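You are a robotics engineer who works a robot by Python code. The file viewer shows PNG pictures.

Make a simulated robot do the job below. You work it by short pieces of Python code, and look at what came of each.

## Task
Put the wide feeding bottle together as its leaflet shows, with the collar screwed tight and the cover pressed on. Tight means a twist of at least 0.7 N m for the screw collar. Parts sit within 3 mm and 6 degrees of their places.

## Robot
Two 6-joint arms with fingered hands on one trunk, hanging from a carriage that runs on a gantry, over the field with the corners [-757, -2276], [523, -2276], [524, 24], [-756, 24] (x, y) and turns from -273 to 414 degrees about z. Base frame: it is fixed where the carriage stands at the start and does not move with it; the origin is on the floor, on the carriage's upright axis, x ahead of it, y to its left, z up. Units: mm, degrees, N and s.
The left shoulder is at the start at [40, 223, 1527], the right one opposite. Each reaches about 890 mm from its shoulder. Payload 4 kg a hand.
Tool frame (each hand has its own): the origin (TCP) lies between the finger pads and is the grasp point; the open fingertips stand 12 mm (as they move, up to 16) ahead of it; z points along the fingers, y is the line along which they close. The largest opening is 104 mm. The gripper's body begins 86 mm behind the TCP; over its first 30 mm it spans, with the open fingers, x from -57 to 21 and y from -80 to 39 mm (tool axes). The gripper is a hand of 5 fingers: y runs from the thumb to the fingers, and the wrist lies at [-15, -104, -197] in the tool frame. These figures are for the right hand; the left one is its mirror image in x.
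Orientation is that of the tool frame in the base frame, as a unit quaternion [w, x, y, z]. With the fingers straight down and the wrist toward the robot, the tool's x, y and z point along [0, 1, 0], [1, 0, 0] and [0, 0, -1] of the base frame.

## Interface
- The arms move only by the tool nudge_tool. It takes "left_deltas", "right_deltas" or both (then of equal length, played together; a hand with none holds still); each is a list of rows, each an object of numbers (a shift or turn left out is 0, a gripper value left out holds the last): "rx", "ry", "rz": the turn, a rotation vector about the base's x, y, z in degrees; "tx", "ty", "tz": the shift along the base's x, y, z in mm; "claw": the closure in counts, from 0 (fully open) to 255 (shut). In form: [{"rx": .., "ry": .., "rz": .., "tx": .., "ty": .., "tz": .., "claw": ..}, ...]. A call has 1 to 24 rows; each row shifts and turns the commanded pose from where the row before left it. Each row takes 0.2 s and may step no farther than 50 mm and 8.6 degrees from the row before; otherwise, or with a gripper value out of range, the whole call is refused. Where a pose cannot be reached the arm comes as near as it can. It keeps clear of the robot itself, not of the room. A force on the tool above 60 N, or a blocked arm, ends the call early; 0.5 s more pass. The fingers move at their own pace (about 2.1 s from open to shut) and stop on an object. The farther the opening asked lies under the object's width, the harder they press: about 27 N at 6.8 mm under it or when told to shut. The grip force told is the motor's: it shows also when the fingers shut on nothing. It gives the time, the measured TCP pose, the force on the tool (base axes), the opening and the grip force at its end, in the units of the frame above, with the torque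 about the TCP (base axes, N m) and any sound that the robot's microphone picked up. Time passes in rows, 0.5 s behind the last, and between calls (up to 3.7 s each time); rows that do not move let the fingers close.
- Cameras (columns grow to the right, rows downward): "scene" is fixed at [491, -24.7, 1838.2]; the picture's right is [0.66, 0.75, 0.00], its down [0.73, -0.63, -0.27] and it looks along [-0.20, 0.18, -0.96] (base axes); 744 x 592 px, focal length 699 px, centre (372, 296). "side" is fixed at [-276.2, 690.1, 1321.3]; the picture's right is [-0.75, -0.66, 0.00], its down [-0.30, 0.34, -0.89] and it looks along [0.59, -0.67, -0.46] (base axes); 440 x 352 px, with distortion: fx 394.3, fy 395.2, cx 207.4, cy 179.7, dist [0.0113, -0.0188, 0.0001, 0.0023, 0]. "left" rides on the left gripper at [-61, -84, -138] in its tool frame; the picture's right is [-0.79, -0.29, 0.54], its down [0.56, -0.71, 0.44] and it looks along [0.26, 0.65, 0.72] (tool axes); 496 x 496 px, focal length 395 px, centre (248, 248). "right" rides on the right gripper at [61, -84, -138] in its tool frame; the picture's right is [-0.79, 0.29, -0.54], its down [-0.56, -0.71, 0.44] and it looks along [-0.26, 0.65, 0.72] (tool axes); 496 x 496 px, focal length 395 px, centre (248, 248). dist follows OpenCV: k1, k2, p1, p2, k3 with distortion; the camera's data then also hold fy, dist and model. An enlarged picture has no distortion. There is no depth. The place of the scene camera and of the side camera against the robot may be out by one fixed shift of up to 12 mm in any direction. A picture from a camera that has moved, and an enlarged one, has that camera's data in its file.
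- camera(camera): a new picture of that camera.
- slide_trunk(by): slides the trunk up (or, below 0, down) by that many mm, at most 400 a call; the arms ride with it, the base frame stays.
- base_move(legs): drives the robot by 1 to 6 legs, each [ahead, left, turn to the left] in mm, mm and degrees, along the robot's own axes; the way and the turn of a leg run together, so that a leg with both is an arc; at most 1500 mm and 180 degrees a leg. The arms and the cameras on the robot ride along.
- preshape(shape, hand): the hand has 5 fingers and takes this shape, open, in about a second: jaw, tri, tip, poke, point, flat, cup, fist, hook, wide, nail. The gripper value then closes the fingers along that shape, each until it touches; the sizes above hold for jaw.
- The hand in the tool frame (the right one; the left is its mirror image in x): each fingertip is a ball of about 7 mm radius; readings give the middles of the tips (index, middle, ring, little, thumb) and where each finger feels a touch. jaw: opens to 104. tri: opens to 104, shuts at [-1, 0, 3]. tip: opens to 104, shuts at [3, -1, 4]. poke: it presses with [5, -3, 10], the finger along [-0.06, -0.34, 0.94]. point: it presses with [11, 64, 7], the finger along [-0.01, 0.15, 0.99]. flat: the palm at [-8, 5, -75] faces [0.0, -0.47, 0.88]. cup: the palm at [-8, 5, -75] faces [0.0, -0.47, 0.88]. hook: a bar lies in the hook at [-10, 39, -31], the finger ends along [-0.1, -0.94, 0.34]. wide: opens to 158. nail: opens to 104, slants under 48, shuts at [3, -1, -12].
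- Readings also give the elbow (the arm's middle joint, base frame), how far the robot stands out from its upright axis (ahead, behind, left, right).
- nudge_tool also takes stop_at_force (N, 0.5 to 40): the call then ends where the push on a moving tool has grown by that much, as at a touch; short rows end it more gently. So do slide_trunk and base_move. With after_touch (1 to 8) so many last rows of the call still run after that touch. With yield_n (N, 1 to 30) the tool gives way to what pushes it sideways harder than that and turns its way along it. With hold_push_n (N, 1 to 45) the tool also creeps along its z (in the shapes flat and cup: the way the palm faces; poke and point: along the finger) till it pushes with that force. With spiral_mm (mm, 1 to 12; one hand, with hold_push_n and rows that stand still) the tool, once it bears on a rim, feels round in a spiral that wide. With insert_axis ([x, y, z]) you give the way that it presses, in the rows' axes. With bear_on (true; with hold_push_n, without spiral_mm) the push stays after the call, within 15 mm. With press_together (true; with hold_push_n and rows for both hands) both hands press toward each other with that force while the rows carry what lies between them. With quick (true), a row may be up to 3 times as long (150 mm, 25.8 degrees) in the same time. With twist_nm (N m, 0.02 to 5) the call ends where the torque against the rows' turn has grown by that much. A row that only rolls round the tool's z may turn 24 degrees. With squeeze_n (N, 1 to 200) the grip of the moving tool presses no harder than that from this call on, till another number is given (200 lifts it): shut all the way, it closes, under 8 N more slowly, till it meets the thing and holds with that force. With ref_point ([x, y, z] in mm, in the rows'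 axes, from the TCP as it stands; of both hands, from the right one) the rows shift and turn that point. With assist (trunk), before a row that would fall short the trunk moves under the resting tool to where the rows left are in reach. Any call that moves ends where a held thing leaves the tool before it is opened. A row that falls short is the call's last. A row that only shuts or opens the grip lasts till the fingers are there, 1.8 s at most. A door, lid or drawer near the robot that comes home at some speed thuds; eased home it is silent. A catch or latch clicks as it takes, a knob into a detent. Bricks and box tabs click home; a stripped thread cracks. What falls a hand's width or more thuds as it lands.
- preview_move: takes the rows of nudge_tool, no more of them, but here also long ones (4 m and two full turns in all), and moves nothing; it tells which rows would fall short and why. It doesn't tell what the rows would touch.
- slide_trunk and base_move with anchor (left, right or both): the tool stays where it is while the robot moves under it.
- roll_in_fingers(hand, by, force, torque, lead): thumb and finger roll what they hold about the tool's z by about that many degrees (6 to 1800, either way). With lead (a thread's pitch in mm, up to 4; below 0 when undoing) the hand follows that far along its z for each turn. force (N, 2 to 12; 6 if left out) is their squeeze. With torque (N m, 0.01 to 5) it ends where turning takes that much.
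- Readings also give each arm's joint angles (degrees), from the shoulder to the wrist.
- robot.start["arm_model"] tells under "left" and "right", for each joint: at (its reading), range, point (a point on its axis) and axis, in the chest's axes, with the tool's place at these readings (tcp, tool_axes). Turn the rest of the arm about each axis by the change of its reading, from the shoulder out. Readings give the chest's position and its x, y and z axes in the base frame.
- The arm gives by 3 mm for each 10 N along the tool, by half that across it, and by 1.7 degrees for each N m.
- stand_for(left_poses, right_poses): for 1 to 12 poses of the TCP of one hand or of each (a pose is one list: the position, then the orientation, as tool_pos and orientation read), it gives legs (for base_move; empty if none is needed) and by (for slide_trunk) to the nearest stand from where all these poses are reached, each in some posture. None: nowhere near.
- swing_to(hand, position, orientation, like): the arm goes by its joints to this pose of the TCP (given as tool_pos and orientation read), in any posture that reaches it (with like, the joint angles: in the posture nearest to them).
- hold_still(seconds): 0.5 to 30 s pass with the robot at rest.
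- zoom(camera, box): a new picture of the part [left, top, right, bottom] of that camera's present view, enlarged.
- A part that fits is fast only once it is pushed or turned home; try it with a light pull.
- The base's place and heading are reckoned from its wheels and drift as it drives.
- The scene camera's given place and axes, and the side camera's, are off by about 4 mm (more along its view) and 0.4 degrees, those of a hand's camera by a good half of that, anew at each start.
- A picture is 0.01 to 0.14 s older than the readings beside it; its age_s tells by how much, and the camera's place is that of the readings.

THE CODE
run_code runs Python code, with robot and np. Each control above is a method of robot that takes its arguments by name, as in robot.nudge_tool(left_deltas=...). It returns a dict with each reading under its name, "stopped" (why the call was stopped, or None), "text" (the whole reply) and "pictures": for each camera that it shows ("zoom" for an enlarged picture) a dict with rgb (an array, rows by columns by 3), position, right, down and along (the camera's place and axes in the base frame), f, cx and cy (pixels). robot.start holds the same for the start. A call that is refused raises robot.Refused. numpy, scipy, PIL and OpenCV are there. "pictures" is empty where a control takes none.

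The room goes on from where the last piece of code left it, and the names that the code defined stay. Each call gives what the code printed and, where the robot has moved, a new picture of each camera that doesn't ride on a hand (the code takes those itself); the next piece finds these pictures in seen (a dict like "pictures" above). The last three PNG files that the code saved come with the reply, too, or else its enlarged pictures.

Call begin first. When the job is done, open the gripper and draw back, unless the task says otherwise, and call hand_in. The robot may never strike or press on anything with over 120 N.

Request:
begin()

```text
The code runs in /workdir/runs/start0.
t: 0.0
left_tool_pos: [516.5, 348.2, 1083.3]
left_orientation: [0.0, 0.707, 0.707, -0.001]
left_force: [-0.5, 0.5, 0.8]
left_ft_torque: [0.0, -0.02, -0.01]
left_opening: 103.5
left_finger_force: 0.0
left_shape: jaw
left_fingertips: [[-10.8, 58.8, 3.0], [10.3, 59.0, 3.9], [30.7, 59.0, -0.2], [55.0, 55.3, -17.8], [-0.5, -59.4, 1.7]]
left_joint angles: [6.6, 15.1, 0.0, 103.7, 13.6, -72.9, 3.7]
left_elbow: [105.7, 310.6, 1199.7]
right_tool_pos: [603.8, -208.2, 980.8]
right_orientation: [0.0, 0.707, 0.707, 0.0]
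right_force: [0.1, -0.6, 0.3]
right_ft_torque: [0.0, -0.02, 0.01]
right_opening: 104.0
right_finger_force: 0.1
right_shape: jaw
right_fingertips: [[10.9, 57.6, 3.0], [-10.8, 58.7, 3.9], [-30.8, 58.7, 0.0], [-55.0, 54.7, -18.0], [0.2, -58.6, 2.0]]
right_joint angles: [20.7, -7.3, 0.0, 66.8, -9.1, -50.7, 3.7]
right_elbow: [189.1, -178.5, 1216.3]
trunk travel left (down, up): [-700.0, 100.0]
robot x, y, heading: [1.5, 0.2, -0.2]
stands out: [680.0, 94.0, 411.0, 285.0]
chest position: [1.4, -0.4, 1528.0]
chest axes: [[1.0, 0.0, 0.0], [0.0, 1.0, 0.0], [0.0, 0.0, 1.0]]
at 0 s; pictures: scene, side
```

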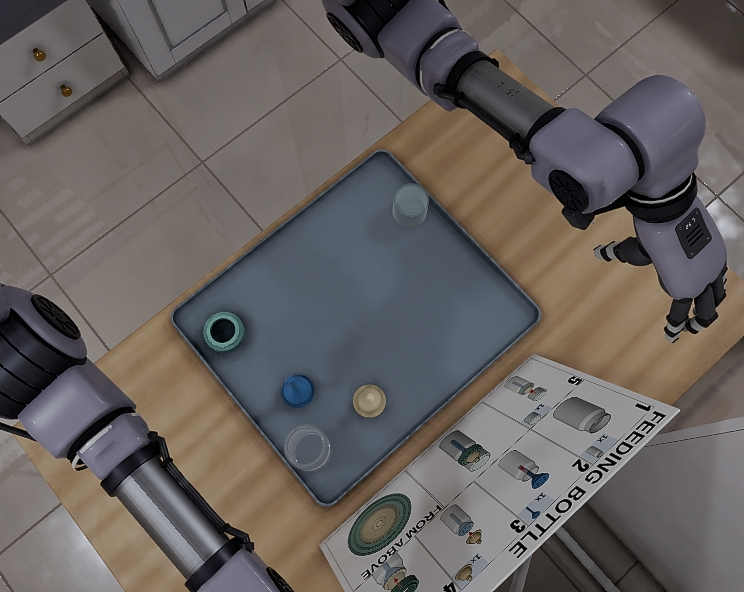

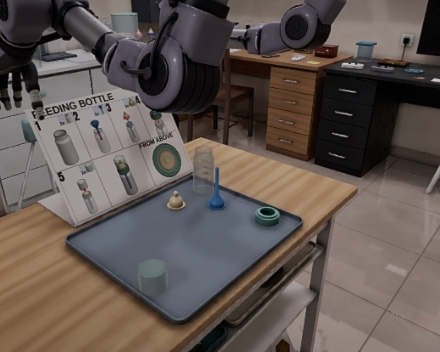

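```python
from PIL import Image
import cv2, json
def save(p,name):
    Image.fromarray(np.asarray(p['rgb']).astype(np.uint8)).save(name)
r=robot.zoom(camera='side',box=[20,80,200,230]); print(r['text']); save(r['pictures']['zoom'],'a.png')
r=robot.zoom(camera='scene',box=[320,340,690,592]); save(r['pictures']['zoom'],'b.png')
r=robot.zoom(camera='side',box=[120,130,300,300]); save(r['pictures']['zoom'],'c.png')
print(robot.start.keys()); print(robot.start['arm_model'])
for k,p in robot.start['pictures'].items(): print(k,{a:b for a,b in p.items() if a!='rgb'})
```

```text
2.34 times; it has an f, cx and cy of its own
dict_keys(['stopped', 'text', 't', 'left_tool_pos', 'left_orientation', 'left_force', 'left_ft_torque', 'left_opening', 'left_finger_force', 'left_shape', 'left_fingertips', 'left_joint angles', 'left_elbow', 'right_tool_pos', 'right_orientation', 'right_force', 'right_ft_torque', 'right_opening', 'right_finger_force', 'right_shape', 'right_fingertips', 'right_joint angles', 'right_elbow', 'trunk travel left (down, up)', 'robot x, y, heading', 'stands out', 'chest position', 'chest axes', 'pictures', 'arm_model'])
{'left': {'at': [6.58, 15.07, 0.0, 103.75, 13.57, -72.91, 3.71], 'range': [[-66.0, 170.0], [-23.0, 147.0], [0.0, 0.0], [2.0, 144.0], [-164.0, 164.0], [-115.0, 115.0], [-172.0, 172.0]], 'point': [[40.0, 152.4, 0.0], [40.0, 223.0, 0.0], [51.4, 249.8, -99.0], [108.2, 312.5, -326.6], [211.3, 314.0, -320.4], [411.7, 363.5, -246.7], [444.8, 363.5, -290.7]], 'axis': [[0.0, -1.0, 0.0], [0.9934, 0.0, 0.1147], [0.0, 0.0, 0.0], [0.0298, -0.9656, -0.2584], [-0.9386, 0.0618, -0.3394], [-0.0516, -0.9979, -0.0389], [-0.6018, 0.0, 0.7986]], 'slides': [False, False, False, False, False, False, False], 'tcp': [516.2, 348.5, -444.0], 'tool_axes': [[0.0, 1.0, 0.0], [1.0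, 0.0, 0.0], [0.0, 0.0, -1.0]]}, 'right': {'at': [20.73, -7.29, 0.0, 66.76, -9.05, -50.72, 3.7], 'range': [[-66.0, 170.0], [-23.0, 147.0], [0.0, 0.0], [2.0, 144.0], [-164.0, 164.0], [-115.0, 115.0], [-172.0, 172.0]], 'point': [[40.0, -152.3, 0.0], [40.0, -223.0, 0.0], [76.2, -209.9, -95.8], [189.1, -179.3, -308.5], [286.4, -170.8, -342.6], [499.2, -222.7, -348.7], [532.3, -222.7, -392.6]], 'axis': [[0.0, -1.0, 0.0], [-0.9352, 0.0, -0.354], [0.0, 0.0, 0.0], [0.0449, -0.9919, -0.1187], [0.9979, 0.0501, -0.0408], [0.0517, -0.9979, 0.0388], [0.6018, 0.0001, -0.7987]], 'slides': [False, False, False, False, False, False, False], 'tcp': [603.6, -207.7, -546.0], 'tool_axes': [[-0.0001, 1.0, 0.0], [1.0, 0.0001, 0.0], [0.0, 0.0, -1.0]]}}
scene {'position': array([ 491. ,  -24.7, 1838.2]), 'right': array([0.6563, 0.7545, 0.    ]), 'down': array([ 0.7271, -0.6325, -0.267 ]), 'along': array([-0.2014,  0.1752, -0.9637]), 'f': 698.9, 'cx': 372.0, 'cy': 296.0, 'age_s': 0.056}
right {'position': array([ 521.2, -146.9, 1120. ]), 'right': array([ 0.2894, -0.789 ,  0.5418]), 'down': array([-0.7062, -0.5581, -0.4356]), 'along': array([ 0.6462, -0.2566, -0.7188]), 'f': 395.0, 'cx': 248.0, 'cy': 248.0, 'age_s': 0.043}
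left {'position': array([ 430.3,  287.4, 1221.1]), 'right': array([-0.2905, -0.7873, -0.5438]), 'down': array([-0.7061,  0.56  , -0.4335]), 'along': array([ 0.6457,  0.258 , -0.7186]), 'f': 395.0, 'cx': 248.0, 'cy': 248.0, 'age_s': 0.041}
side {'position': array([-276.2,  690.1, 1321.3]), 'right': array([-0.7502, -0.6612,  0.    ]), 'down': array([-0.3009,  0.3414, -0.8904]), 'along': array([ 0.5888, -0.668 , -0.4551]), 'f': 394.3, 'cx': 207.4, 'cy': 179.7, 'fy': 395.2, 'dist': array([ 0.0113, -0.0188,  0.0001,  0.0023,  0.    ]), 'model': 'radial', 'age_s': 0.077}
at 0 s; pictures: a.png, b.png, c.png
```

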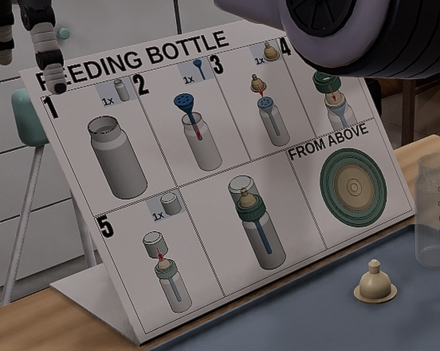

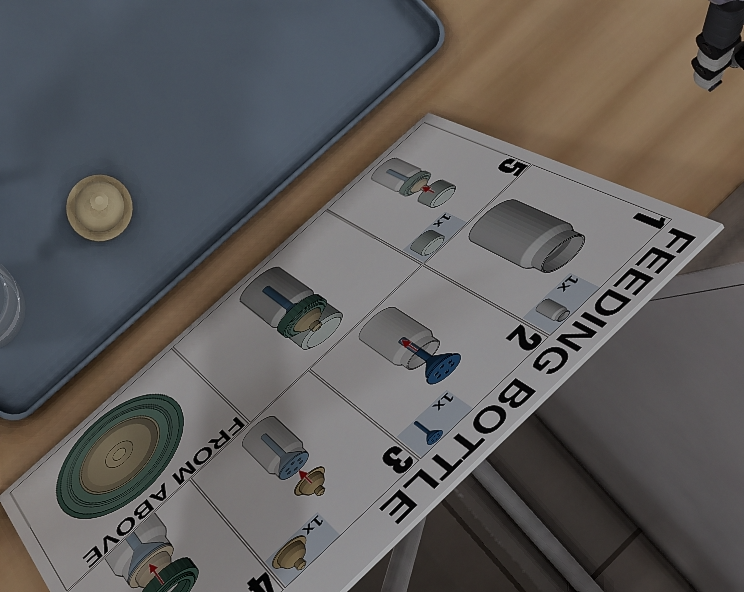

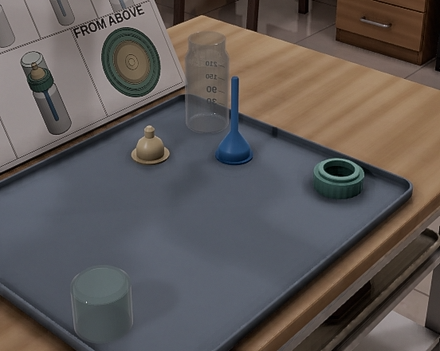

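```python
def zs(cam,box,name,scale=2):
    r=robot.zoom(camera=cam,box=box); p=r['pictures']['zoom']
    im=Image.fromarray(np.asarray(p['rgb']).astype(np.uint8))
    if scale!=1: im=im.resize((int(im.width*scale),int(im.height*scale)),Image.LANCZOS)
    im.save(name); return p
p=zs('side',[30,95,110,165],'a.png')
p=zs('side',[100,90,180,160],'b.png')
p=zs('side',[65,150,145,220],'c.png')
```

```text
at 0 s; pictures: a.png, b.png, c.png
```

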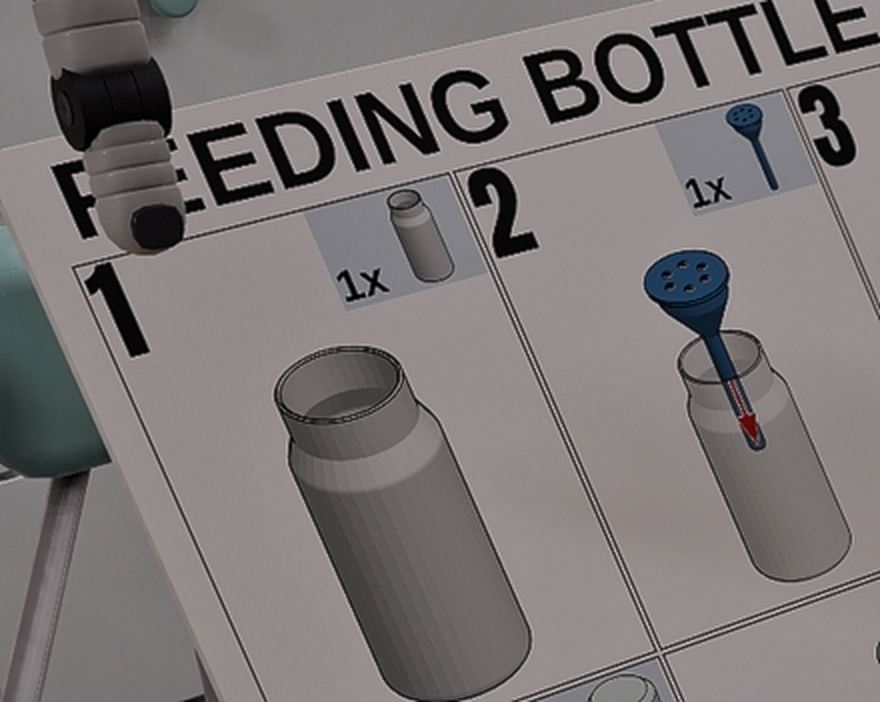

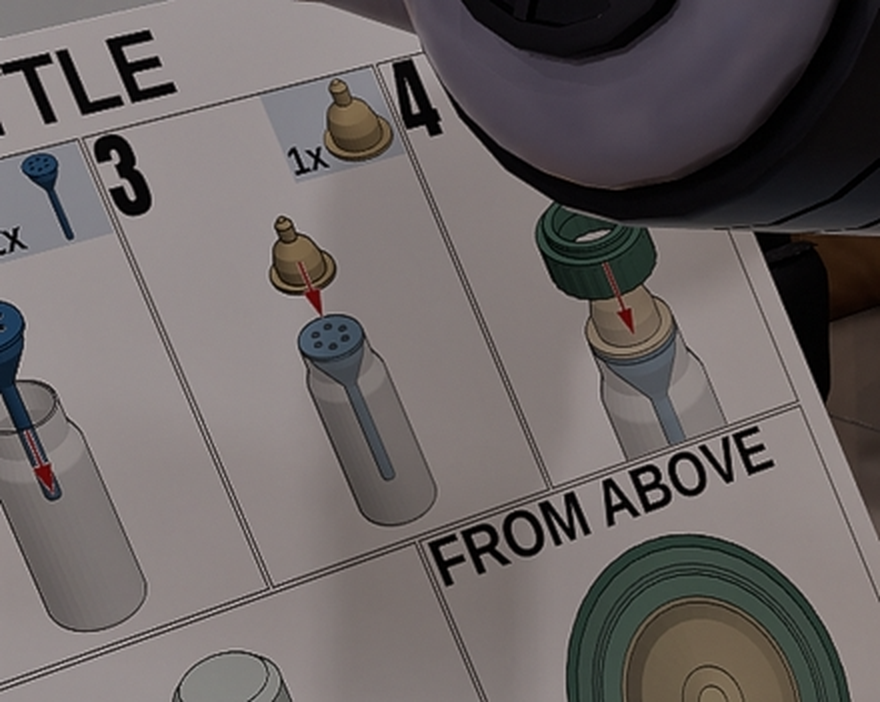

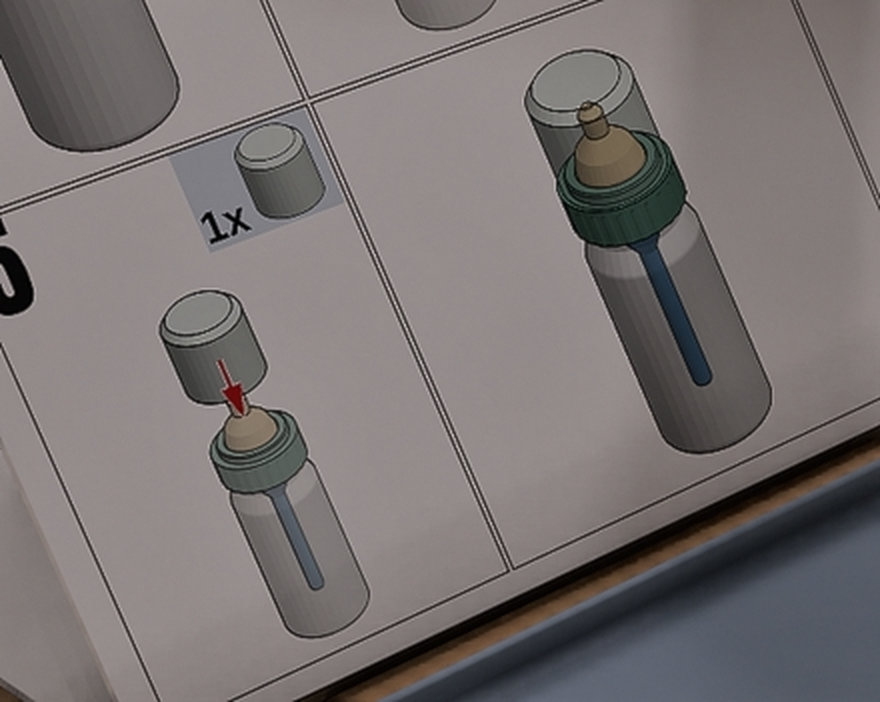

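```python
Z={}
Z['s1']=zs('side',[160,140,250,215],'a.png')
Z['s2']=zs('side',[230,180,304,240],'b.png')
Z['s3']=zs('side',[115,245,189,305],'c.png')
for k,p in Z.items(): print(k,{a:b for a,b in p.items() if a!='rgb'},p['rgb'].shape)
```

```text
s1 {'position': array([-276.2,  690.1, 1321.3]), 'right': array([-0.7502, -0.6612,  0.    ]), 'down': array([-0.3009,  0.3414, -0.8904]), 'along': array([ 0.5888, -0.668 , -0.4551]), 'f': 1846.0, 'cx': 231.4, 'cy': 185.5, 'age_s': 0.077} (351, 440, 3)
s2 {'position': array([-276.2,  690.1, 1321.3]), 'right': array([-0.7502, -0.6612,  0.    ]), 'down': array([-0.3009,  0.3414, -0.8904]), 'along': array([ 0.5888, -0.668 , -0.4551]), 'f': 2308.2, 'cx': -128.1, 'cy': -1.6, 'age_s': 0.077} (351, 440, 3)
s3 {'position': array([-276.2,  690.1, 1321.3]), 'right': array([-0.7502, -0.6612,  0.    ]), 'down': array([-0.3009,  0.3414, -0.8904]), 'along': array([ 0.5888, -0.668 , -0.4551]), 'f': 2311.4, 'cx': 545.0, 'cy': -382.2, 'age_s': 0.077} (351, 440, 3)
at 0 s; pictures: a.png, b.png, c.png
```

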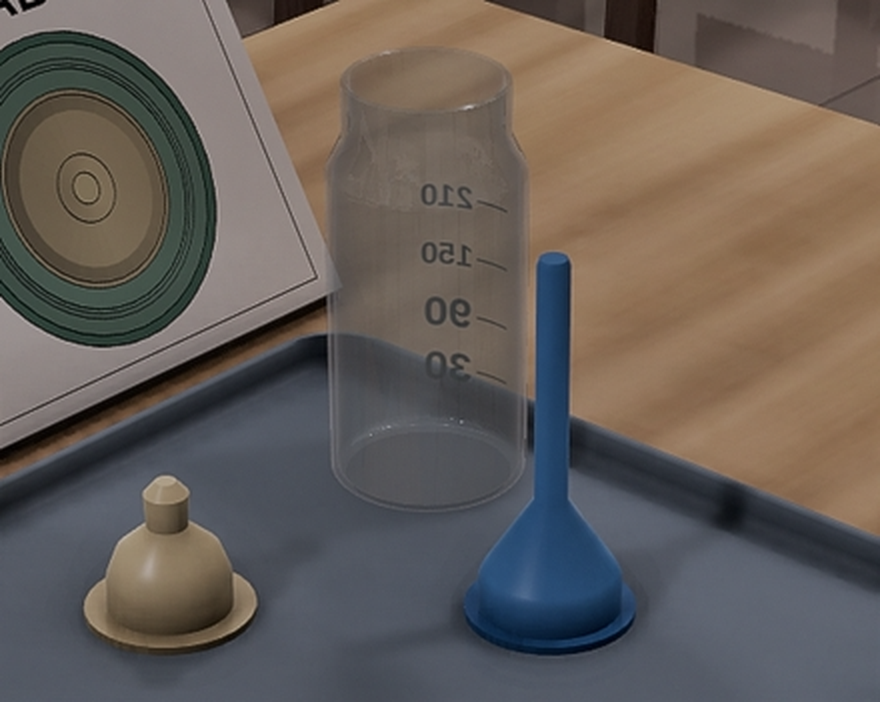

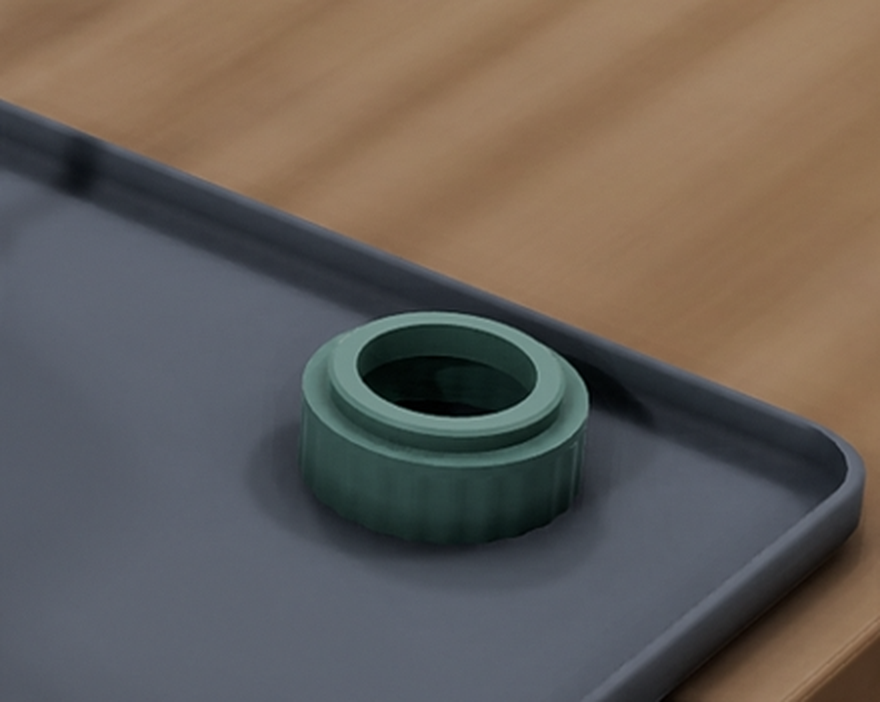

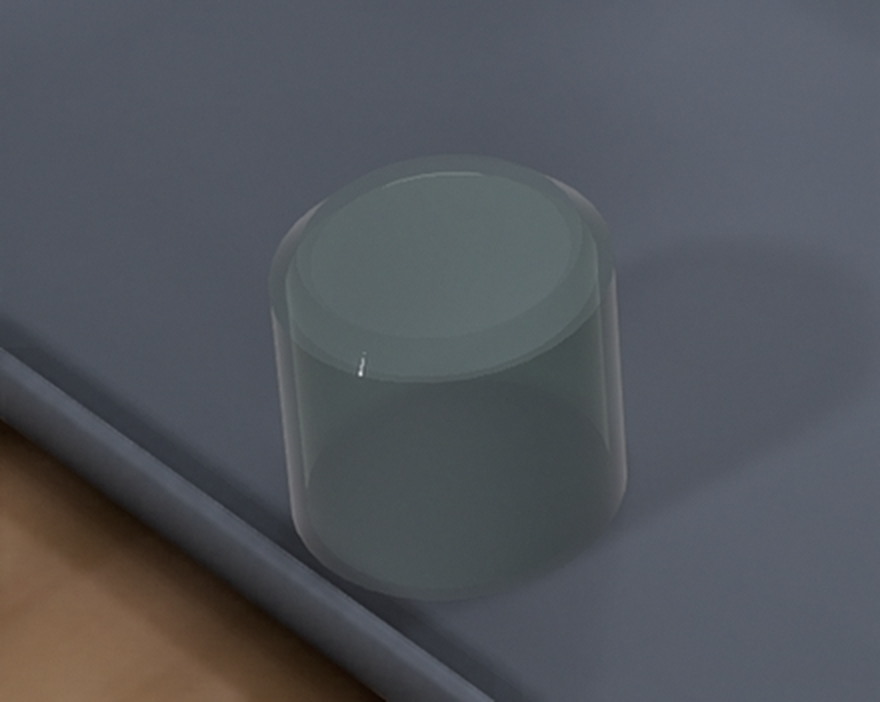

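```python
Z['t1']=zs('scene',[260,360,410,480],'a.png',1.5)
Z['t2']=zs('scene',[162,282,286,381],'b.png',1.5)
Z['t3']=zs('scene',[348,156,472,255],'c.png',1.5)
for k in ['t1','t2','t3']: p=Z[k];print(k,{a:b for a,b in p.items() if a!='rgb'},p['rgb'].shape)
```

```text
t1 {'position': array([ 491. ,  -24.7, 1838.2]), 'right': array([0.6563, 0.7545, 0.    ]), 'down': array([ 0.7271, -0.6325, -0.267 ]), 'along': array([-0.2014,  0.1752, -0.9637]), 'f': 3447.8, 'cx': 554.5, 'cy': -315.7, 'age_s': 0.056} (592, 744, 3)
t2 {'position': array([ 491. ,  -24.7, 1838.2]), 'right': array([0.6563, 0.7545, 0.    ]), 'down': array([ 0.7271, -0.6325, -0.267 ]), 'along': array([-0.2014,  0.1752, -0.9637]), 'f': 4179.1, 'cx': 1257.0, 'cy': 83.7, 'age_s': 0.056} (592, 744, 3)
t3 {'position': array([ 491. ,  -24.7, 1838.2]), 'right': array([0.6563, 0.7545, 0.    ]), 'down': array([ 0.7271, -0.6325, -0.267 ]), 'along': array([-0.2014,  0.1752, -0.9637]), 'f': 4179.1, 'cx': 144.8, 'cy': 837.2, 'age_s': 0.056} (592, 744, 3)
at 0 s; pictures: a.png, b.png, c.png
```

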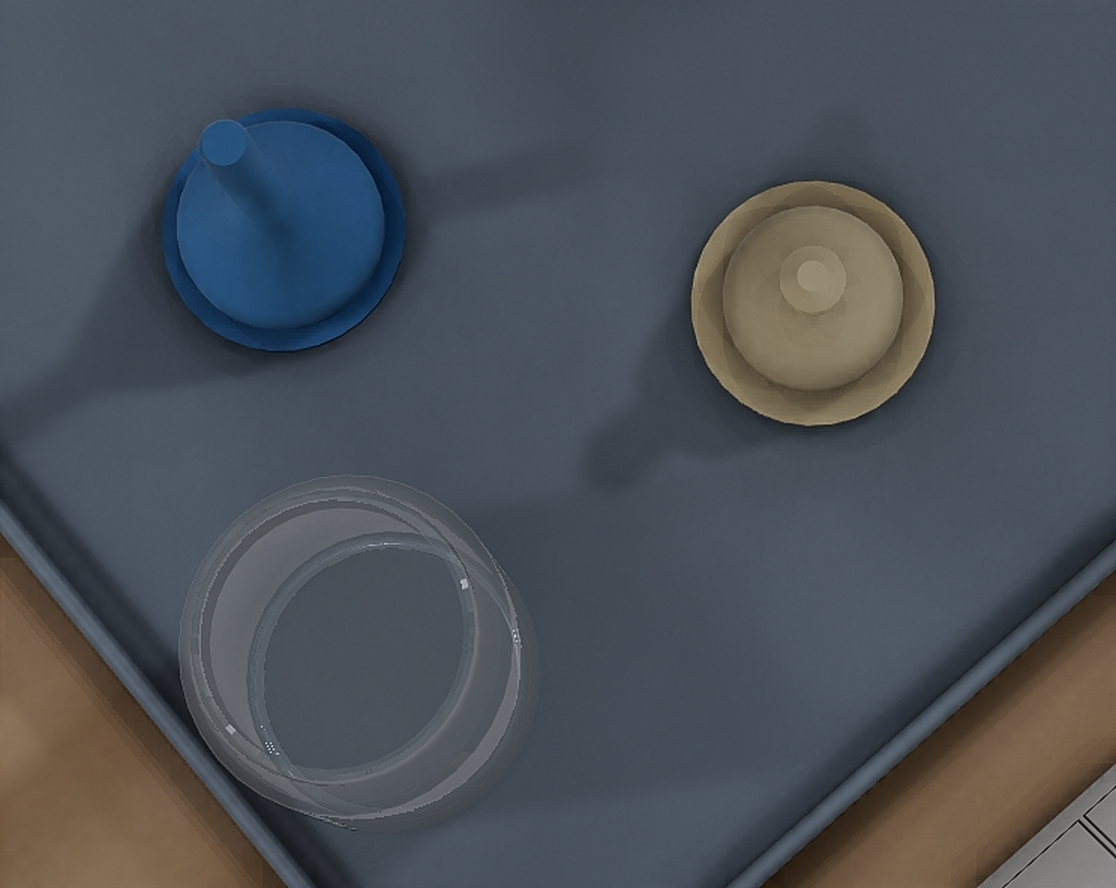

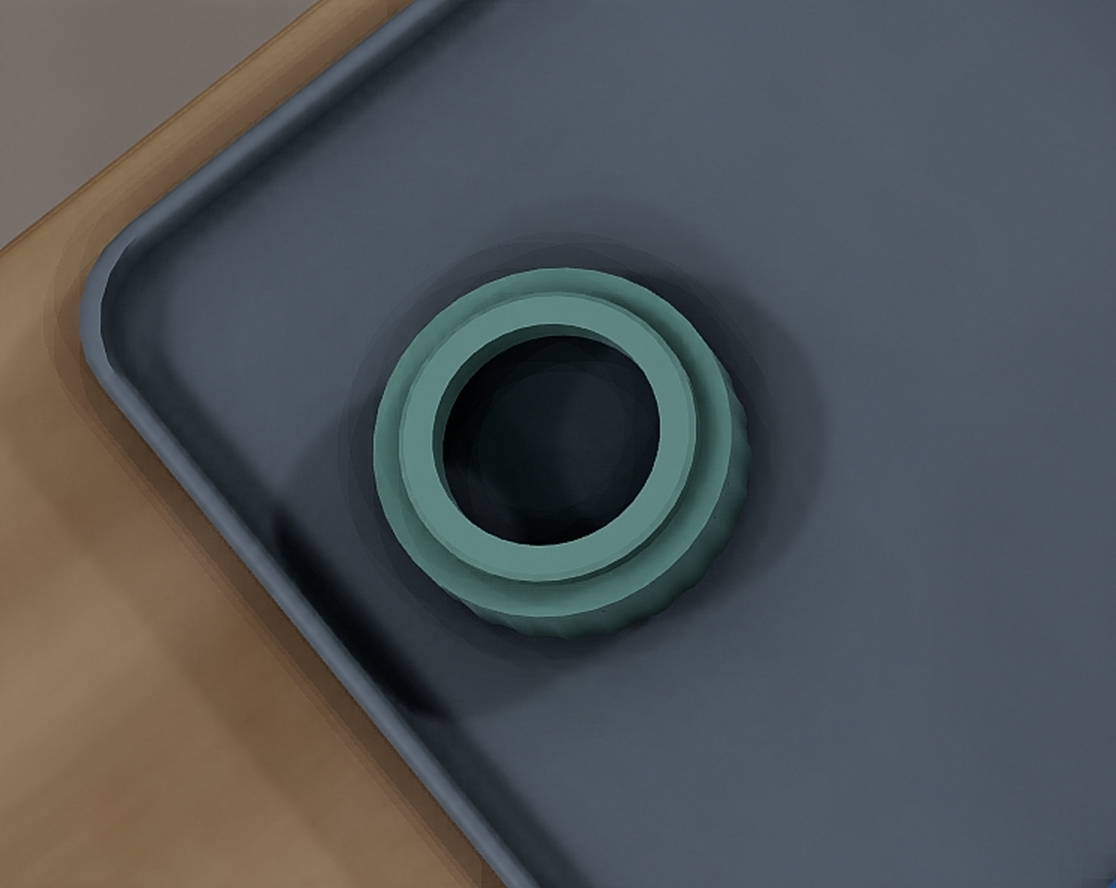

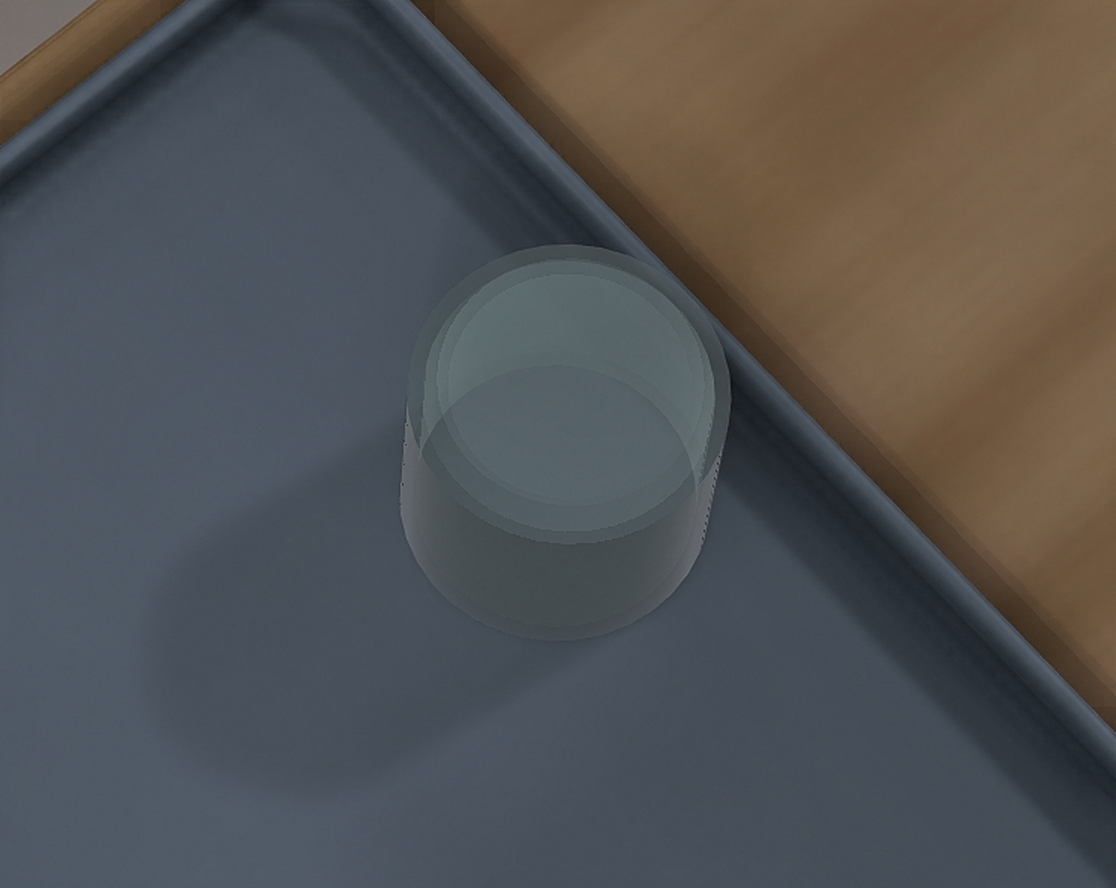

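```python
def ray(p,u,v,s=1):
    u=u/s; v=v/s
    d=p['along']+p['right']*(u-p['cx'])/p['f']+p['down']*(v-p['cy'])/p.get('fy',p['f'])
    return np.array(p['position'],float), d/np.linalg.norm(d)
def tri(*rays):
    A=np.zeros((3,3));b=np.zeros(3)
    for o,d in rays:
        M=np.eye(3)-np.outer(d,d);A+=M;b+=M@o
    x=np.linalg.solve(A,b)
    return x.round(1),[round(float(np.linalg.norm(np.cross(x-o,d))),1) for o,d in rays]
def onz(r,z):
    o,d=r; return o+d*(z-o[2])/d[2]
def proj(p,X,s=1):
    X=np.atleast_2d(X)-p['position']; z=X@p['along']
    return np.stack([(p['cx']+p['f']*(X@p['right'])/z)*s,(p['cy']+p.get('fy',p['f'])*(X@p['down'])/z)*s],-1)
print('teat tip',tri(ray(Z['s1'],166,481,2),ray(Z['t1'],812,275,1.5)))
print('teat base',tri(ray(Z['s1'],171,603,2),ray(Z['t1'],813,302,1.5)))
print('vent top',tri(ray(Z['s1'],554,258,2),ray(Z['t1'],223,143,1.5)))
print('vent base',tri(ray(Z['s1'],550,603,2),ray(Z['t1'],284,230,1.5)))
print('bottle top',tri(ray(Z['s1'],427,79,2),ray(Z['t1'],336,640,1.5)))
print('bottle base',tri(ray(Z['s1'],428,465,2),ray(Z['t1'],394,675,1.5)))
print('collar top',tri(ray(Z['s2'],447,370,2),ray(Z['t2'],546,435,1.5)))
print('cover top',tri(ray(Z['s3'],440,255,2),ray(Z['t3'],570,380,1.5)))
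print('cover base',tri(ray(Z['s3'],460,490,2),ray(Z['t3'],557,500,1.5)))
for n,k,u,v,w in [('teat','t1',813,302,243),('vent','t1',284,230,243),('collar','t2',553,441,357),('cover','t3',569,395,323)]:
    p=Z[k];X=onz(ray(p,u,v,1.5),800);print(n,w/1.5/p['f']*((X-p['position'])@p['along']))
S=robot.start['pictures']
for uv in [(383,149),(170,315),(326,507),(542,315),(534,354),(321,546),(496,48)]: print(uv,onz(ray(S['scene'],*uv),790).round())
save(S['left'],'a.png');save(S['right'],'b.png')
```

```text
teat tip (array([391.3,  58.2, 818.6]), [1.0, 1.0])
teat base (array([391.6,  58. , 778.3]), [1.0, 1.0])
vent top (array([308.9, -13.4, 888.8]), [1.3, 1.3])
vent base (array([309.6, -14.1, 778.5]), [1.1, 1.1])
bottle top (array([393.1, -54.6, 905.7]), [0.8, 0.8])
bottle base (array([392.7, -54.2, 777.4]), [1.0, 1.0])
collar top (array([167.4, -42.3, 801.2]), [1.2, 1.2])
cover top (array([200.7, 310. , 826.2]), [0.5, 0.5])
cover base (array([201.7, 309.2, 774.7]), [0.2, 0.2])
teat 48.59880965289256
vent 48.77936903684436
collar 60.507551805681395
cover 57.7030561075698
(383, 149) [ 94. 345. 790.]
(170, 315) [ 90. -90. 790.]
(326, 507) [466. -90. 790.]
(542, 315) [467. 344. 790.]
(534, 354) [503. 292. 790.]
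(321, 546) [ 502. -130.  790.]
(496, 48) [ 77. 619. 790.]
at 0 s; pictures: a.png, b.png
```

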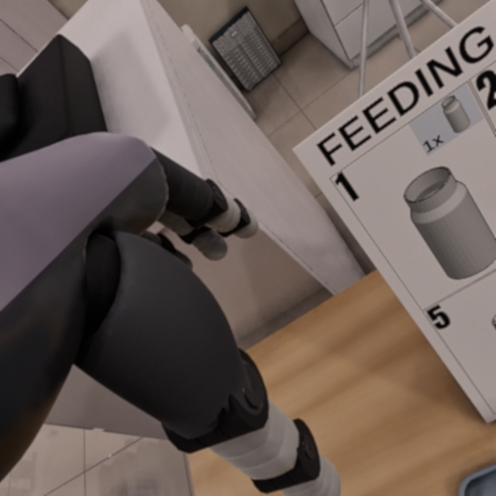

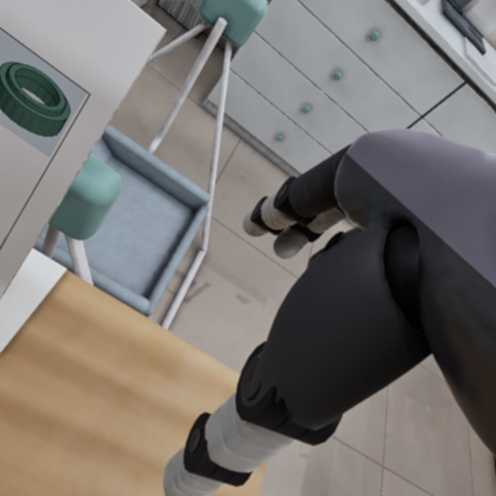

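```python
from scipy.spatial.transform import Rotation as Rot
from scipy.optimize import least_squares
AM=robot.start['arm_model']
def q2R(q): return Rot.from_quat([q[1],q[2],q[3],q[0]]).as_matrix()
def R2q(R):
    q=Rot.from_matrix(R).as_quat(); return [float(q[3]),float(q[0]),float(q[1]),float(q[2])]
def rv(ax,deg):
    ax=np.array(ax,float); return Rot.from_rotvec(ax/np.linalg.norm(ax)*np.radians(deg)).as_matrix()
def _rod(a,t):
    K=np.array([[0,-a[2],a[1]],[a[2],0,-a[0]],[-a[1],a[0],0]]); return np.eye(3)+np.sin(t)*K+(1-np.cos(t))*K@K
IDX=[0,1,3,4,5,6]
def fk(h,q):
    m=AM[h];R=np.eye(3);t=np.zeros(3);pts=[]
    for k,i in enumerate(IDX):
        a=np.array(m['axis'][i]);a=a/np.linalg.norm(a);p=np.array(m['point'][i])
        pts.append(R@p+t)
        Ri=_rod(a,np.radians(q[k]-m['at'][i])); t=t+R@(p-Ri@p); R=R@Ri
    return R@np.array(m['tcp'])+t, R@np.array(m['tool_axes']).T, pts
def lims(h): 
    r=np.array(AM[h]['range'])[IDX]; return r[:,0],r[:,1]
def ik(h,P,R,chest,q0,head=0):
    C=rv([0,0,1],head); Pc=C.T@(np.array(P)-chest); Rc=C.T@R
    lo,hi=lims(h)
    def f(q):
        p,r,_=fk(h,q); return np.r_[p-Pc,300*Rot.from_matrix(r@Rc.T).as_rotvec()]
    s=least_squares(f,np.clip(q0,lo+.01,hi-.01),bounds=(lo,hi),max_nfev=40)
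    return s.x,float(np.linalg.norm(s.fun))
rng=np.random.default_rng(0)
def ikall(h,P,R,chest,head=0,n=14):
    lo,hi=lims(h);out=[]
    for i in range(n):
        q0=np.array([20,15,80,rng.uniform(-150,150),rng.uniform(-90,90),rng.uniform(-160,160)])
        q,e=ik(h,P,R,chest,q0,head)
        if e<2 and not any(np.abs(q-o).max()<3 for o in out): out.append(q)
    return out
def TR(z,y):
    z=np.array(z,float);z/=np.linalg.norm(z);y=np.array(y,float);y-=z*(y@z);y/=np.linalg.norm(y);return np.stack([np.cross(y,z),y,z],1)
np.set_printoptions(precision=1,suppress=True,linewidth=160)
print('leaflet top-left',tri(ray(S['scene'],680,409),ray(S['side'],21,112)))
print('leaflet bottom-left',tri(ray(S['scene'],534,354),ray(S['side'],76,226)))
print('leaflet bottom-right',tri(ray(S['scene'],321,546),ray(S['side'],194,173)))
import time
t0=time.time()
print(ikall('right',[393,-54,930],TR([0,0,-1],[1,0,0]),np.array([0,0,1528.])),time.time()-t0)
```

```text
leaflet top-left (array([ 655.7,  300.2, 1036.7]), [2.3, 2.3])
leaflet bottom-left (array([502.8, 295. , 779. ]), [0.1, 0.1])
leaflet bottom-right (array([ 502.8, -131. ,  767.3]), [1.3, 1.3])
[] 1.5125732421875
at 0 s; pictures: none, as the robot has not moved
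```

```python
ch=np.array([0,0,1528.])
for h in ['left','right']:
    q=np.array(robot.start[h+'_joint angles'])[IDX]; p,R,_=fk(h,q); print(h,p+ch,R2q(R))
q0=np.array(robot.start['right_joint angles'])[IDX]
for yaw in range(-90,181,30):
    R=rv([0,0,1],yaw)@TR([0,0,-1],[1,0,0])
    print(yaw,ik('right',[393,-54,930],R,ch,q0), ikall('right',[393,-54,930],R,ch,n=5))
```

```text
left [ 516.3  348.7 1083.9] [-0.00015918593326083022, 0.7071201762861258, 0.70709336225265, -8.948273458948082e-05]
right [ 603.6 -207.8  982.1] [0.00043102605888995887, 0.7070614583566546, 0.7071519689138589, -3.441438588899464e-05]
-90 (array([ 18.9, -23. ,  36.1, -55.3, -78.9, 122.7]), 97.581244536704) []
-60 (array([  2.1, -23. ,  54.4, -68.9, -54.8,  97.9]), 96.62590628685905) []
-30 (array([ -9.2, -23. ,  65.2, -73.9, -31.3,  75.7]), 76.83876947157047) []
0 (array([-10.3, -23. ,  86. , -16.5, -39.5,  -3.1]), 56.73534882822643) []
30 (array([ -9.6, -23. ,  92.9,   2.6, -53.2, -41.4]), 18.142034895430896) [array([ -10.6,   -7.2,   90.5, -163.7,   49.2,  139.4])]
60 (array([ -3.9, -19.7,  91.7,  14. , -70.9, -67.1]), 1.793407578610313e-13) [array([  -3.3,   -2.8,   81.7, -147.1,   62.7,  108. ]), array([ -3.9, -19.7,  91.7,  14. , -70.9, -67.1])]
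90 (array([  5.1, -16.2,  83.2,  20.9, -87.7, -89.3]), 1.219323790315118e-13) [array([  5.1, -16.2,  83.2,  20.9, -87.7, -89.3]), array([   6. ,   -1.8,   71. , -144.1,   79.3,   82.6])]
120 (array([  14.7,  -16.7,   69.7,   17.7, -100.3, -112.5]), 2.3788961229185395e-13) [array([  14.7,  -16.7,   69.7,   17.7, -100.3, -112.5]), array([  15.6,   -3.6,   59.2, -151.4,   93.7,   58.5])]
150 (array([  23.2,  -19.7,   53.5,    6.3, -106.3, -137.1]), 2.517180360210107e-13) [array([  23.2,  -19.7,   53.5,    6.3, -106.3, -137.1])]
180 (array([  29.9,  -23. ,   36.9,   -8.6, -105.5, -161. ]), 5.694662143690902) []
at 0 s; pictures: none, as the robot has not moved
```

```python
_M={h:dict(a=[np.array(AM[h]['axis'][i])/np.linalg.norm(AM[h]['axis'][i]) for i in IDX],p=[np.array(AM[h]['point'][i]) for i in IDX],at=np.array(AM[h]['at'])[IDX],tcp=np.array(AM[h]['tcp']),R=np.array(AM[h]['tool_axes']).T) for h in AM}
def rodB(a,t):
    K=np.array([[0,-a[2],a[1]],[a[2],0,-a[0]],[-a[1],a[0],0]])
    return np.eye(3)+np.sin(t)[:,None,None]*K+(1-np.cos(t))[:,None,None]*(K@K)
def fkB(h,Q):
    m=_M[h];n=len(Q);R=np.tile(np.eye(3),(n,1,1));t=np.zeros((n,3));pts=[];axs=[]
    for k in range(6):
        pts.append(R@m['p'][k]+t);axs.append(R@m['a'][k])
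        Ri=rodB(m['a'][k],np.radians(Q[:,k]-m['at'][k]))
        t=t+np.einsum('nij,nj->ni',R,m['p'][k]-Ri@m['p'][k]);R=R@Ri
    return R@m['tcp']+t,R@m['R'],np.stack(pts,1),np.stack(axs,1)
def ikB(h,P,R,Q0,it=40):
    lo,hi=lims(h);Q=np.clip(np.array(Q0,float),lo,hi)
    for i in range(it):
        p,r,pts,axs=fkB(h,Q)
        e=np.concatenate([P-p,300*Rot.from_matrix(R@r.transpose(0,2,1)).as_rotvec()],1)
        J=np.concatenate([np.cross(axs,p[:,None]-pts),300*axs],2).transpose(0,2,1)
        dq=np.degrees(np.linalg.solve(J.transpose(0,2,1)@J+np.eye(6)*(400 if i<it//2 else 10),(J.transpose(0,2,1)@e[...,None]))[...,0])
        dq*=np.minimum(1,25/np.abs(dq).max(1,keepdims=True).clip(1e-9))
        Q=np.clip(Q+dq,lo,hi)
    p,r,pts,axs=fkB(h,Q)
    e=np.linalg.norm(np.concatenate([P-p,300*Rot.from_matrix(R@r.transpose(0,2,1)).as_rotvec()],1),axis=1)
    return Q,e,pts
def margin(h,Q):
    lo,hi=lims(h);return np.minimum(Q-lo,hi-Q).min(-1)
DOWN=TR([0,0,-1],[1,0,0])
yaws=np.arange(-90,181,15)
for dz in [-600,-500,-400]:
  for d in [300,400,500]:
    for l in [0,-60,-120]:
        R=np.array([rv([0,0,1],y)@DOWN for y in yaws]);P=np.tile([d,l,dz],(len(yaws),1))
        Q0=np.array([[0,-10,90,0,-60,-y] for y in yaws])
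        Q,e,_=ikB('right',P,R,Q0)
        print(dz,d,l,[int(y) for y,ee,m in zip(yaws,e,margin('right',Q)) if ee<1 and m>2])
```

```text
-600 300 0 []
-600 300 -60 [75, 90, 105, 120]
-600 300 -120 [30, 45, 60, 75, 90, 105, 120]
-600 400 0 []
-600 400 -60 [60, 75, 90, 105, 120, 135, 150, 165]
-600 400 -120 [15, 30, 45, 60, 75, 90, 105, 120, 135, 150, 165, 180]
-600 500 0 [60, 75, 90, 105]
-600 500 -60 [30, 45, 60, 75, 90, 105]
-600 500 -120 [0, 15, 30, 45, 60, 75, 90, 105, 120]
-500 300 0 []
-500 300 -60 []
-500 300 -120 [60, 75, 90]
-500 400 0 []
-500 400 -60 [90, 105]
-500 400 -120 [45, 60, 75, 90]
-500 500 0 [105, 120, 135]
-500 500 -60 [60, 75, 90, 105, 120, 135, 150, 165]
-500 500 -120 [30, 45, 60, 75, 90, 105, 120]
-400 300 0 []
-400 300 -60 []
-400 300 -120 []
-400 400 0 []
-400 400 -60 []
-400 400 -120 [60]
-400 500 0 []
-400 500 -60 [75, 90]
-400 500 -120 [45, 60, 75]
at 0 s; pictures: none, as the robot has not moved
```

```python
def seeds(h):
    s=[]
    for a in [-140,-70,0,70,140]:
        for b in [-60,60]:
            for c in [-110,0,110]: s.append([5,0,80,a,b,c])
    return np.array(s,float)
def solveall(h,Ps,Rs):
    sd=seeds(h);n=len(Ps);k=len(sd)
    Q,e,pts=ikB(h,np.repeat(Ps,k,0),np.repeat(Rs,k,0),np.tile(sd,(n,1)))
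    out=[]
    for i in range(n):
        o=[]
        for j in range(i*k,(i+1)*k):
            if e[j]<1 and not any(np.abs(Q[j]-x).max()<3 for x in o): o.append(Q[j])
        o.sort(key=lambda q:-margin(h,q)); out.append(o)
    return out
def sideR(h,phi,pitch=0,flip=False):
    z=np.array([np.cos(np.radians(phi)),np.sin(np.radians(phi)),0]); x=np.array([0,0,-1. if h=='left' else 1.])
    if flip:x=-x
    y=np.cross(z,x); z2=z*np.cos(np.radians(pitch))+np.array([0,0,-1])*np.sin(np.radians(pitch))
    return TR(z2,y)
phis=np.arange(-150,1,15)
for dz in [-690,-620]:
  for d in [400,480]:
    for l in [-60,-120]:
      for pitch in [0,20]:
        o=solveall('left',np.tile([d,l,dz],(len(phis),1)),np.array([sideR('left',p,pitch) for p in phis]))
        print(dz,d,l,pitch,[(int(p),int(margin('left',x[0]))) for p,x in zip(phis,o) if x])
```

```text
-690 400 -60 0 []
-690 400 -60 20 []
-690 400 -120 0 []
-690 400 -120 20 []
-690 480 -60 0 []
-690 480 -60 20 []
-690 480 -120 0 []
-690 480 -120 20 []
-620 400 -60 0 []
-620 400 -60 20 [(-105, 15), (-90, 13), (-75, 10), (-60, 9), (-30, 0)]
-620 400 -120 0 []
-620 400 -120 20 [(-105, 10), (-90, 7), (-75, 5), (-60, 5)]
-620 480 -60 0 []
-620 480 -60 20 [(-90, 15), (-75, 12), (-60, 11)]
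-620 480 -120 0 []
-620 480 -120 20 [(-75, 9)]
at 0 s; pictures: none, as the robot has not moved
```

```python
phis=np.arange(-150,1,15); yaws=np.arange(-30,211,15)
for cz in [1480,1420,1360]:
  for d in [420,490]:
    for l in [-60,-130]:
      o=solveall('right',np.tile([d,l,900-cz],(len(yaws),1)),np.array([rv([0,0,1],y)@DOWN for y in yaws]))
      print(cz,d,l,'A',[int(y) for y,x in zip(yaws,o) if any(q[4]<0 and margin('right',q)>2 for q in x)],'B',[int(y) for y,x in zip(yaws,o) if any(q[4]>0 and margin('right',q)>2 for q in x)])
      for pitch in [0,15,30]:
        o=solveall('left',np.tile([d,l,835-cz],(len(phis),1)),np.array([sideR('left',p,pitch) for p in phis]))
        print('     hold',pitch,[(int(p),int(margin('left',x[0]))) for p,x in zip(phis,o) if x])
```

```text
1480 420 -60 A [60, 75, 90, 105, 120, 135, 150, 165] B [-15, 45, 60, 75, 90, 105, 120, 135, 210]
     hold 0 []
     hold 15 [(-75, 15), (-60, 10)]
     hold 30 [(-105, 13), (-90, 11), (-75, 7), (-60, 6), (-30, 1)]
1480 420 -130 A [15, 30, 45, 60, 75, 90, 105, 120, 135, 150, 165, 180] B [-30, 30, 45, 60, 75, 90, 105, 120, 135, 150]
     hold 0 []
     hold 15 []
     hold 30 [(-105, 8), (-90, 4), (-75, 2), (-60, 4)]
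1480 490 -60 A [45, 60, 75, 90, 105, 120] B [-30, -15, 45, 60, 75, 90, 105, 120]
     hold 0 []
     hold 15 []
     hold 30 [(-90, 13), (-75, 9), (-60, 9)]
1480 490 -130 A [0, 15, 30, 45, 60, 75, 90, 105, 120, 135] B [-30, 30, 45, 60, 75, 90, 105, 120]
     hold 0 []
     hold 15 []
     hold 30 []
1420 420 -60 A [75, 90, 105, 120] B [45, 60, 75, 90, 105, 120, 135]
     hold 0 [(-90, 18), (-75, 15), (-60, 12)]
     hold 15 [(-105, 15), (-90, 13), (-75, 10), (-60, 7)]
     hold 30 [(-135, 13), (-120, 17), (-105, 15), (-90, 11), (-75, 4)]
1420 420 -130 A [30, 45, 60, 75, 90, 105] B [-30, 30, 45, 60, 75, 90, 105, 120]
     hold 0 []
     hold 15 [(-105, 9), (-90, 6), (-75, 3), (-60, 3)]
     hold 30 [(-120, 10), (-105, 8), (-90, 4)]
1420 490 -60 A [60, 75, 90, 105, 120, 135, 150, 165] B [-15, 45, 60, 75, 90, 105, 120, 135]
     hold 0 []
     hold 15 [(-90, 15), (-75, 11), (-60, 9), (-30, 2)]
     hold 30 [(-105, 15), (-90, 12), (-75, 6)]
1420 490 -130 A [15, 30, 45, 60, 75, 90, 105, 120, 135, 165, 180, 210] B [-30, 30, 45, 60, 75, 90, 105, 120, 135, 150]
     hold 0 []
     hold 15 [(-90, 10), (-75, 7), (-60, 5)]
     hold 30 [(-105, 6), (-90, 5)]
1360 420 -60 A [90] B [45, 60, 75, 90, 105]
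     hold 0 [(-120, 18), (-105, 17), (-90, 14), (-75, 11), (-60, 8), (-45, 2)]
     hold 15 [(-135, 14), (-120, 17), (-105, 15), (-90, 11), (-75, 5), (-45, 0)]
     hold 30 [(-150, 10), (-135, 17), (-120, 17), (-105, 15), (-90, 11), (-75, 4)]
1360 420 -130 A [45, 60, 75, 90] B [-30, 30, 45, 60, 75, 90, 105]
     hold 0 [(-105, 10), (-90, 7), (-75, 4), (-60, 2)]
     hold 15 [(-120, 11), (-105, 8), (-90, 4)]
     hold 30 [(-135, 11), (-120, 10), (-105, 7), (-90, 3)]
1360 490 -60 A [60, 75, 90, 105] B [45, 60, 75, 90, 105, 120, 135]
     hold 0 [(-90, 16), (-75, 13), (-60, 10)]
     hold 15 [(-105, 16), (-90, 12), (-75, 6), (-60, 0), (-45, 3)]
     hold 30 [(-120, 17), (-105, 15), (-90, 12), (-75, 7)]
1360 490 -130 A [30, 45, 60, 75, 90] B [-30, 30, 45, 60, 75, 90, 105, 120]
     hold 0 [(-90, 10), (-75, 7), (-60, 5)]
     hold 15 [(-105, 9), (-90, 5)]
     hold 30 [(-120, 11), (-105, 9), (-90, 5)]
at 0 s; pictures: none, as the robot has not moved
```

```python
st=dict(robot.start)
LOG=[]
def upd(r):
    global st
    for k,v in r.items():
        if k!='pictures': st[k]=v
    LOG.append({k:v for k,v in r.items() if k!='pictures'})
    return r
def pose(h): return np.array(st[h+'_tool_pos'],float),q2R(st[h+'_orientation'])
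def show(h,r=None):
    r=r or LOG[-1]
    P,R=pose(h)
    print(h,'P',P,'z',np.array2string(R[:,2],precision=3),'y',np.array2string(R[:,1],precision=3),'F',st[h+'_force'],'T',st[h+'_ft_torque'],'open',st[h+'_opening'],'grip',st[h+'_finger_force'],'q',st[h+'_joint angles'],'| stopped:',r.get('stopped'))
KNOWN=set(robot.start.keys())
def extra(r):
    for k,v in r.items():
        if k not in KNOWN: print('   ',k,':',v)
def mkrows(dP,dR,n,claw=None):
    rows=[]
    for i in range(n):
        d=dict(tx=float(dP[0]/n),ty=float(dP[1]/n),tz=float(dP[2]/n),rx=float(dR[0]/n),ry=float(dR[1]/n),rz=float(dR[2]/n))
        if claw is not None: d['claw']=claw
        rows.append(d)
    return rows
def plan(h,P=None,R=None,step=25,astep=6,claw=None,n=None):
    P0,R0=pose(h)
    dP=np.zeros(3) if P is None else np.array(P,float)-P0
    dR=np.zeros(3) if R is None else np.degrees(Rot.from_matrix(R@R0.T).as_rotvec())
    n=n or max(1,int(np.ceil(max(np.linalg.norm(dP)/step,np.linalg.norm(dR)/astep))))
    return mkrows(dP,dR,n,claw)
def run(h,rows,quiet=False,**kw):
    for i in range(0,len(rows),24):
        r=upd(robot.nudge_tool(**{h+'_deltas':rows[i:i+24]},**kw))
        if r['stopped']: break
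    if not quiet: show(h,r);extra(r)
    return r
def move(h,P=None,R=None,step=25,astep=6,claw=None,n=None,quiet=False,**kw):
    return run(h,plan(h,P,R,step,astep,claw,n),quiet,**kw)
def rel(h,d,step=25,claw=None,quiet=False,**kw):
    d=np.array(d,float);return run(h,mkrows(d,np.zeros(3),max(1,int(np.ceil(np.linalg.norm(d)/step))),claw),quiet,**kw)
def prev(h,*poses):
    P0,R0=pose(h);rows=[]
    for P,R in poses:
        rows+=mkrows(np.array(P)-P0,np.degrees(Rot.from_matrix(R@R0.T).as_rotvec()),4);P0,R0=np.array(P),R
    print(robot.preview_move(**{h+'_deltas':rows})['text'])
def down(y): return rv([0,0,1],y)@DOWN
prev('right',([440,-230,1000],down(0)),([380,-150,1000],down(60)))
prev('left',([400,330,1060],down(0)),([340,220,1020],down(-30)))
```

```text
every row is in reach
right fingertips at the last pose, as now bent (base frame): [[399.0, -94.0, 997.0], [418.0, -104.0, 996.0], [436.0, -114.0, 1000.0], [455.0, -130.0, 1018.0], [351.0, -201.0, 998.0]]
every row is in reach
left fingertips at the last pose, as now bent (base frame): [[385.0, 182.0, 1017.0], [396.0, 200.0, 1016.0], [406.0, 218.0, 1020.0], [415.0, 241.0, 1038.0], [289.0, 250.0, 1018.0]]
at 0 s; pictures: scene, side
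```

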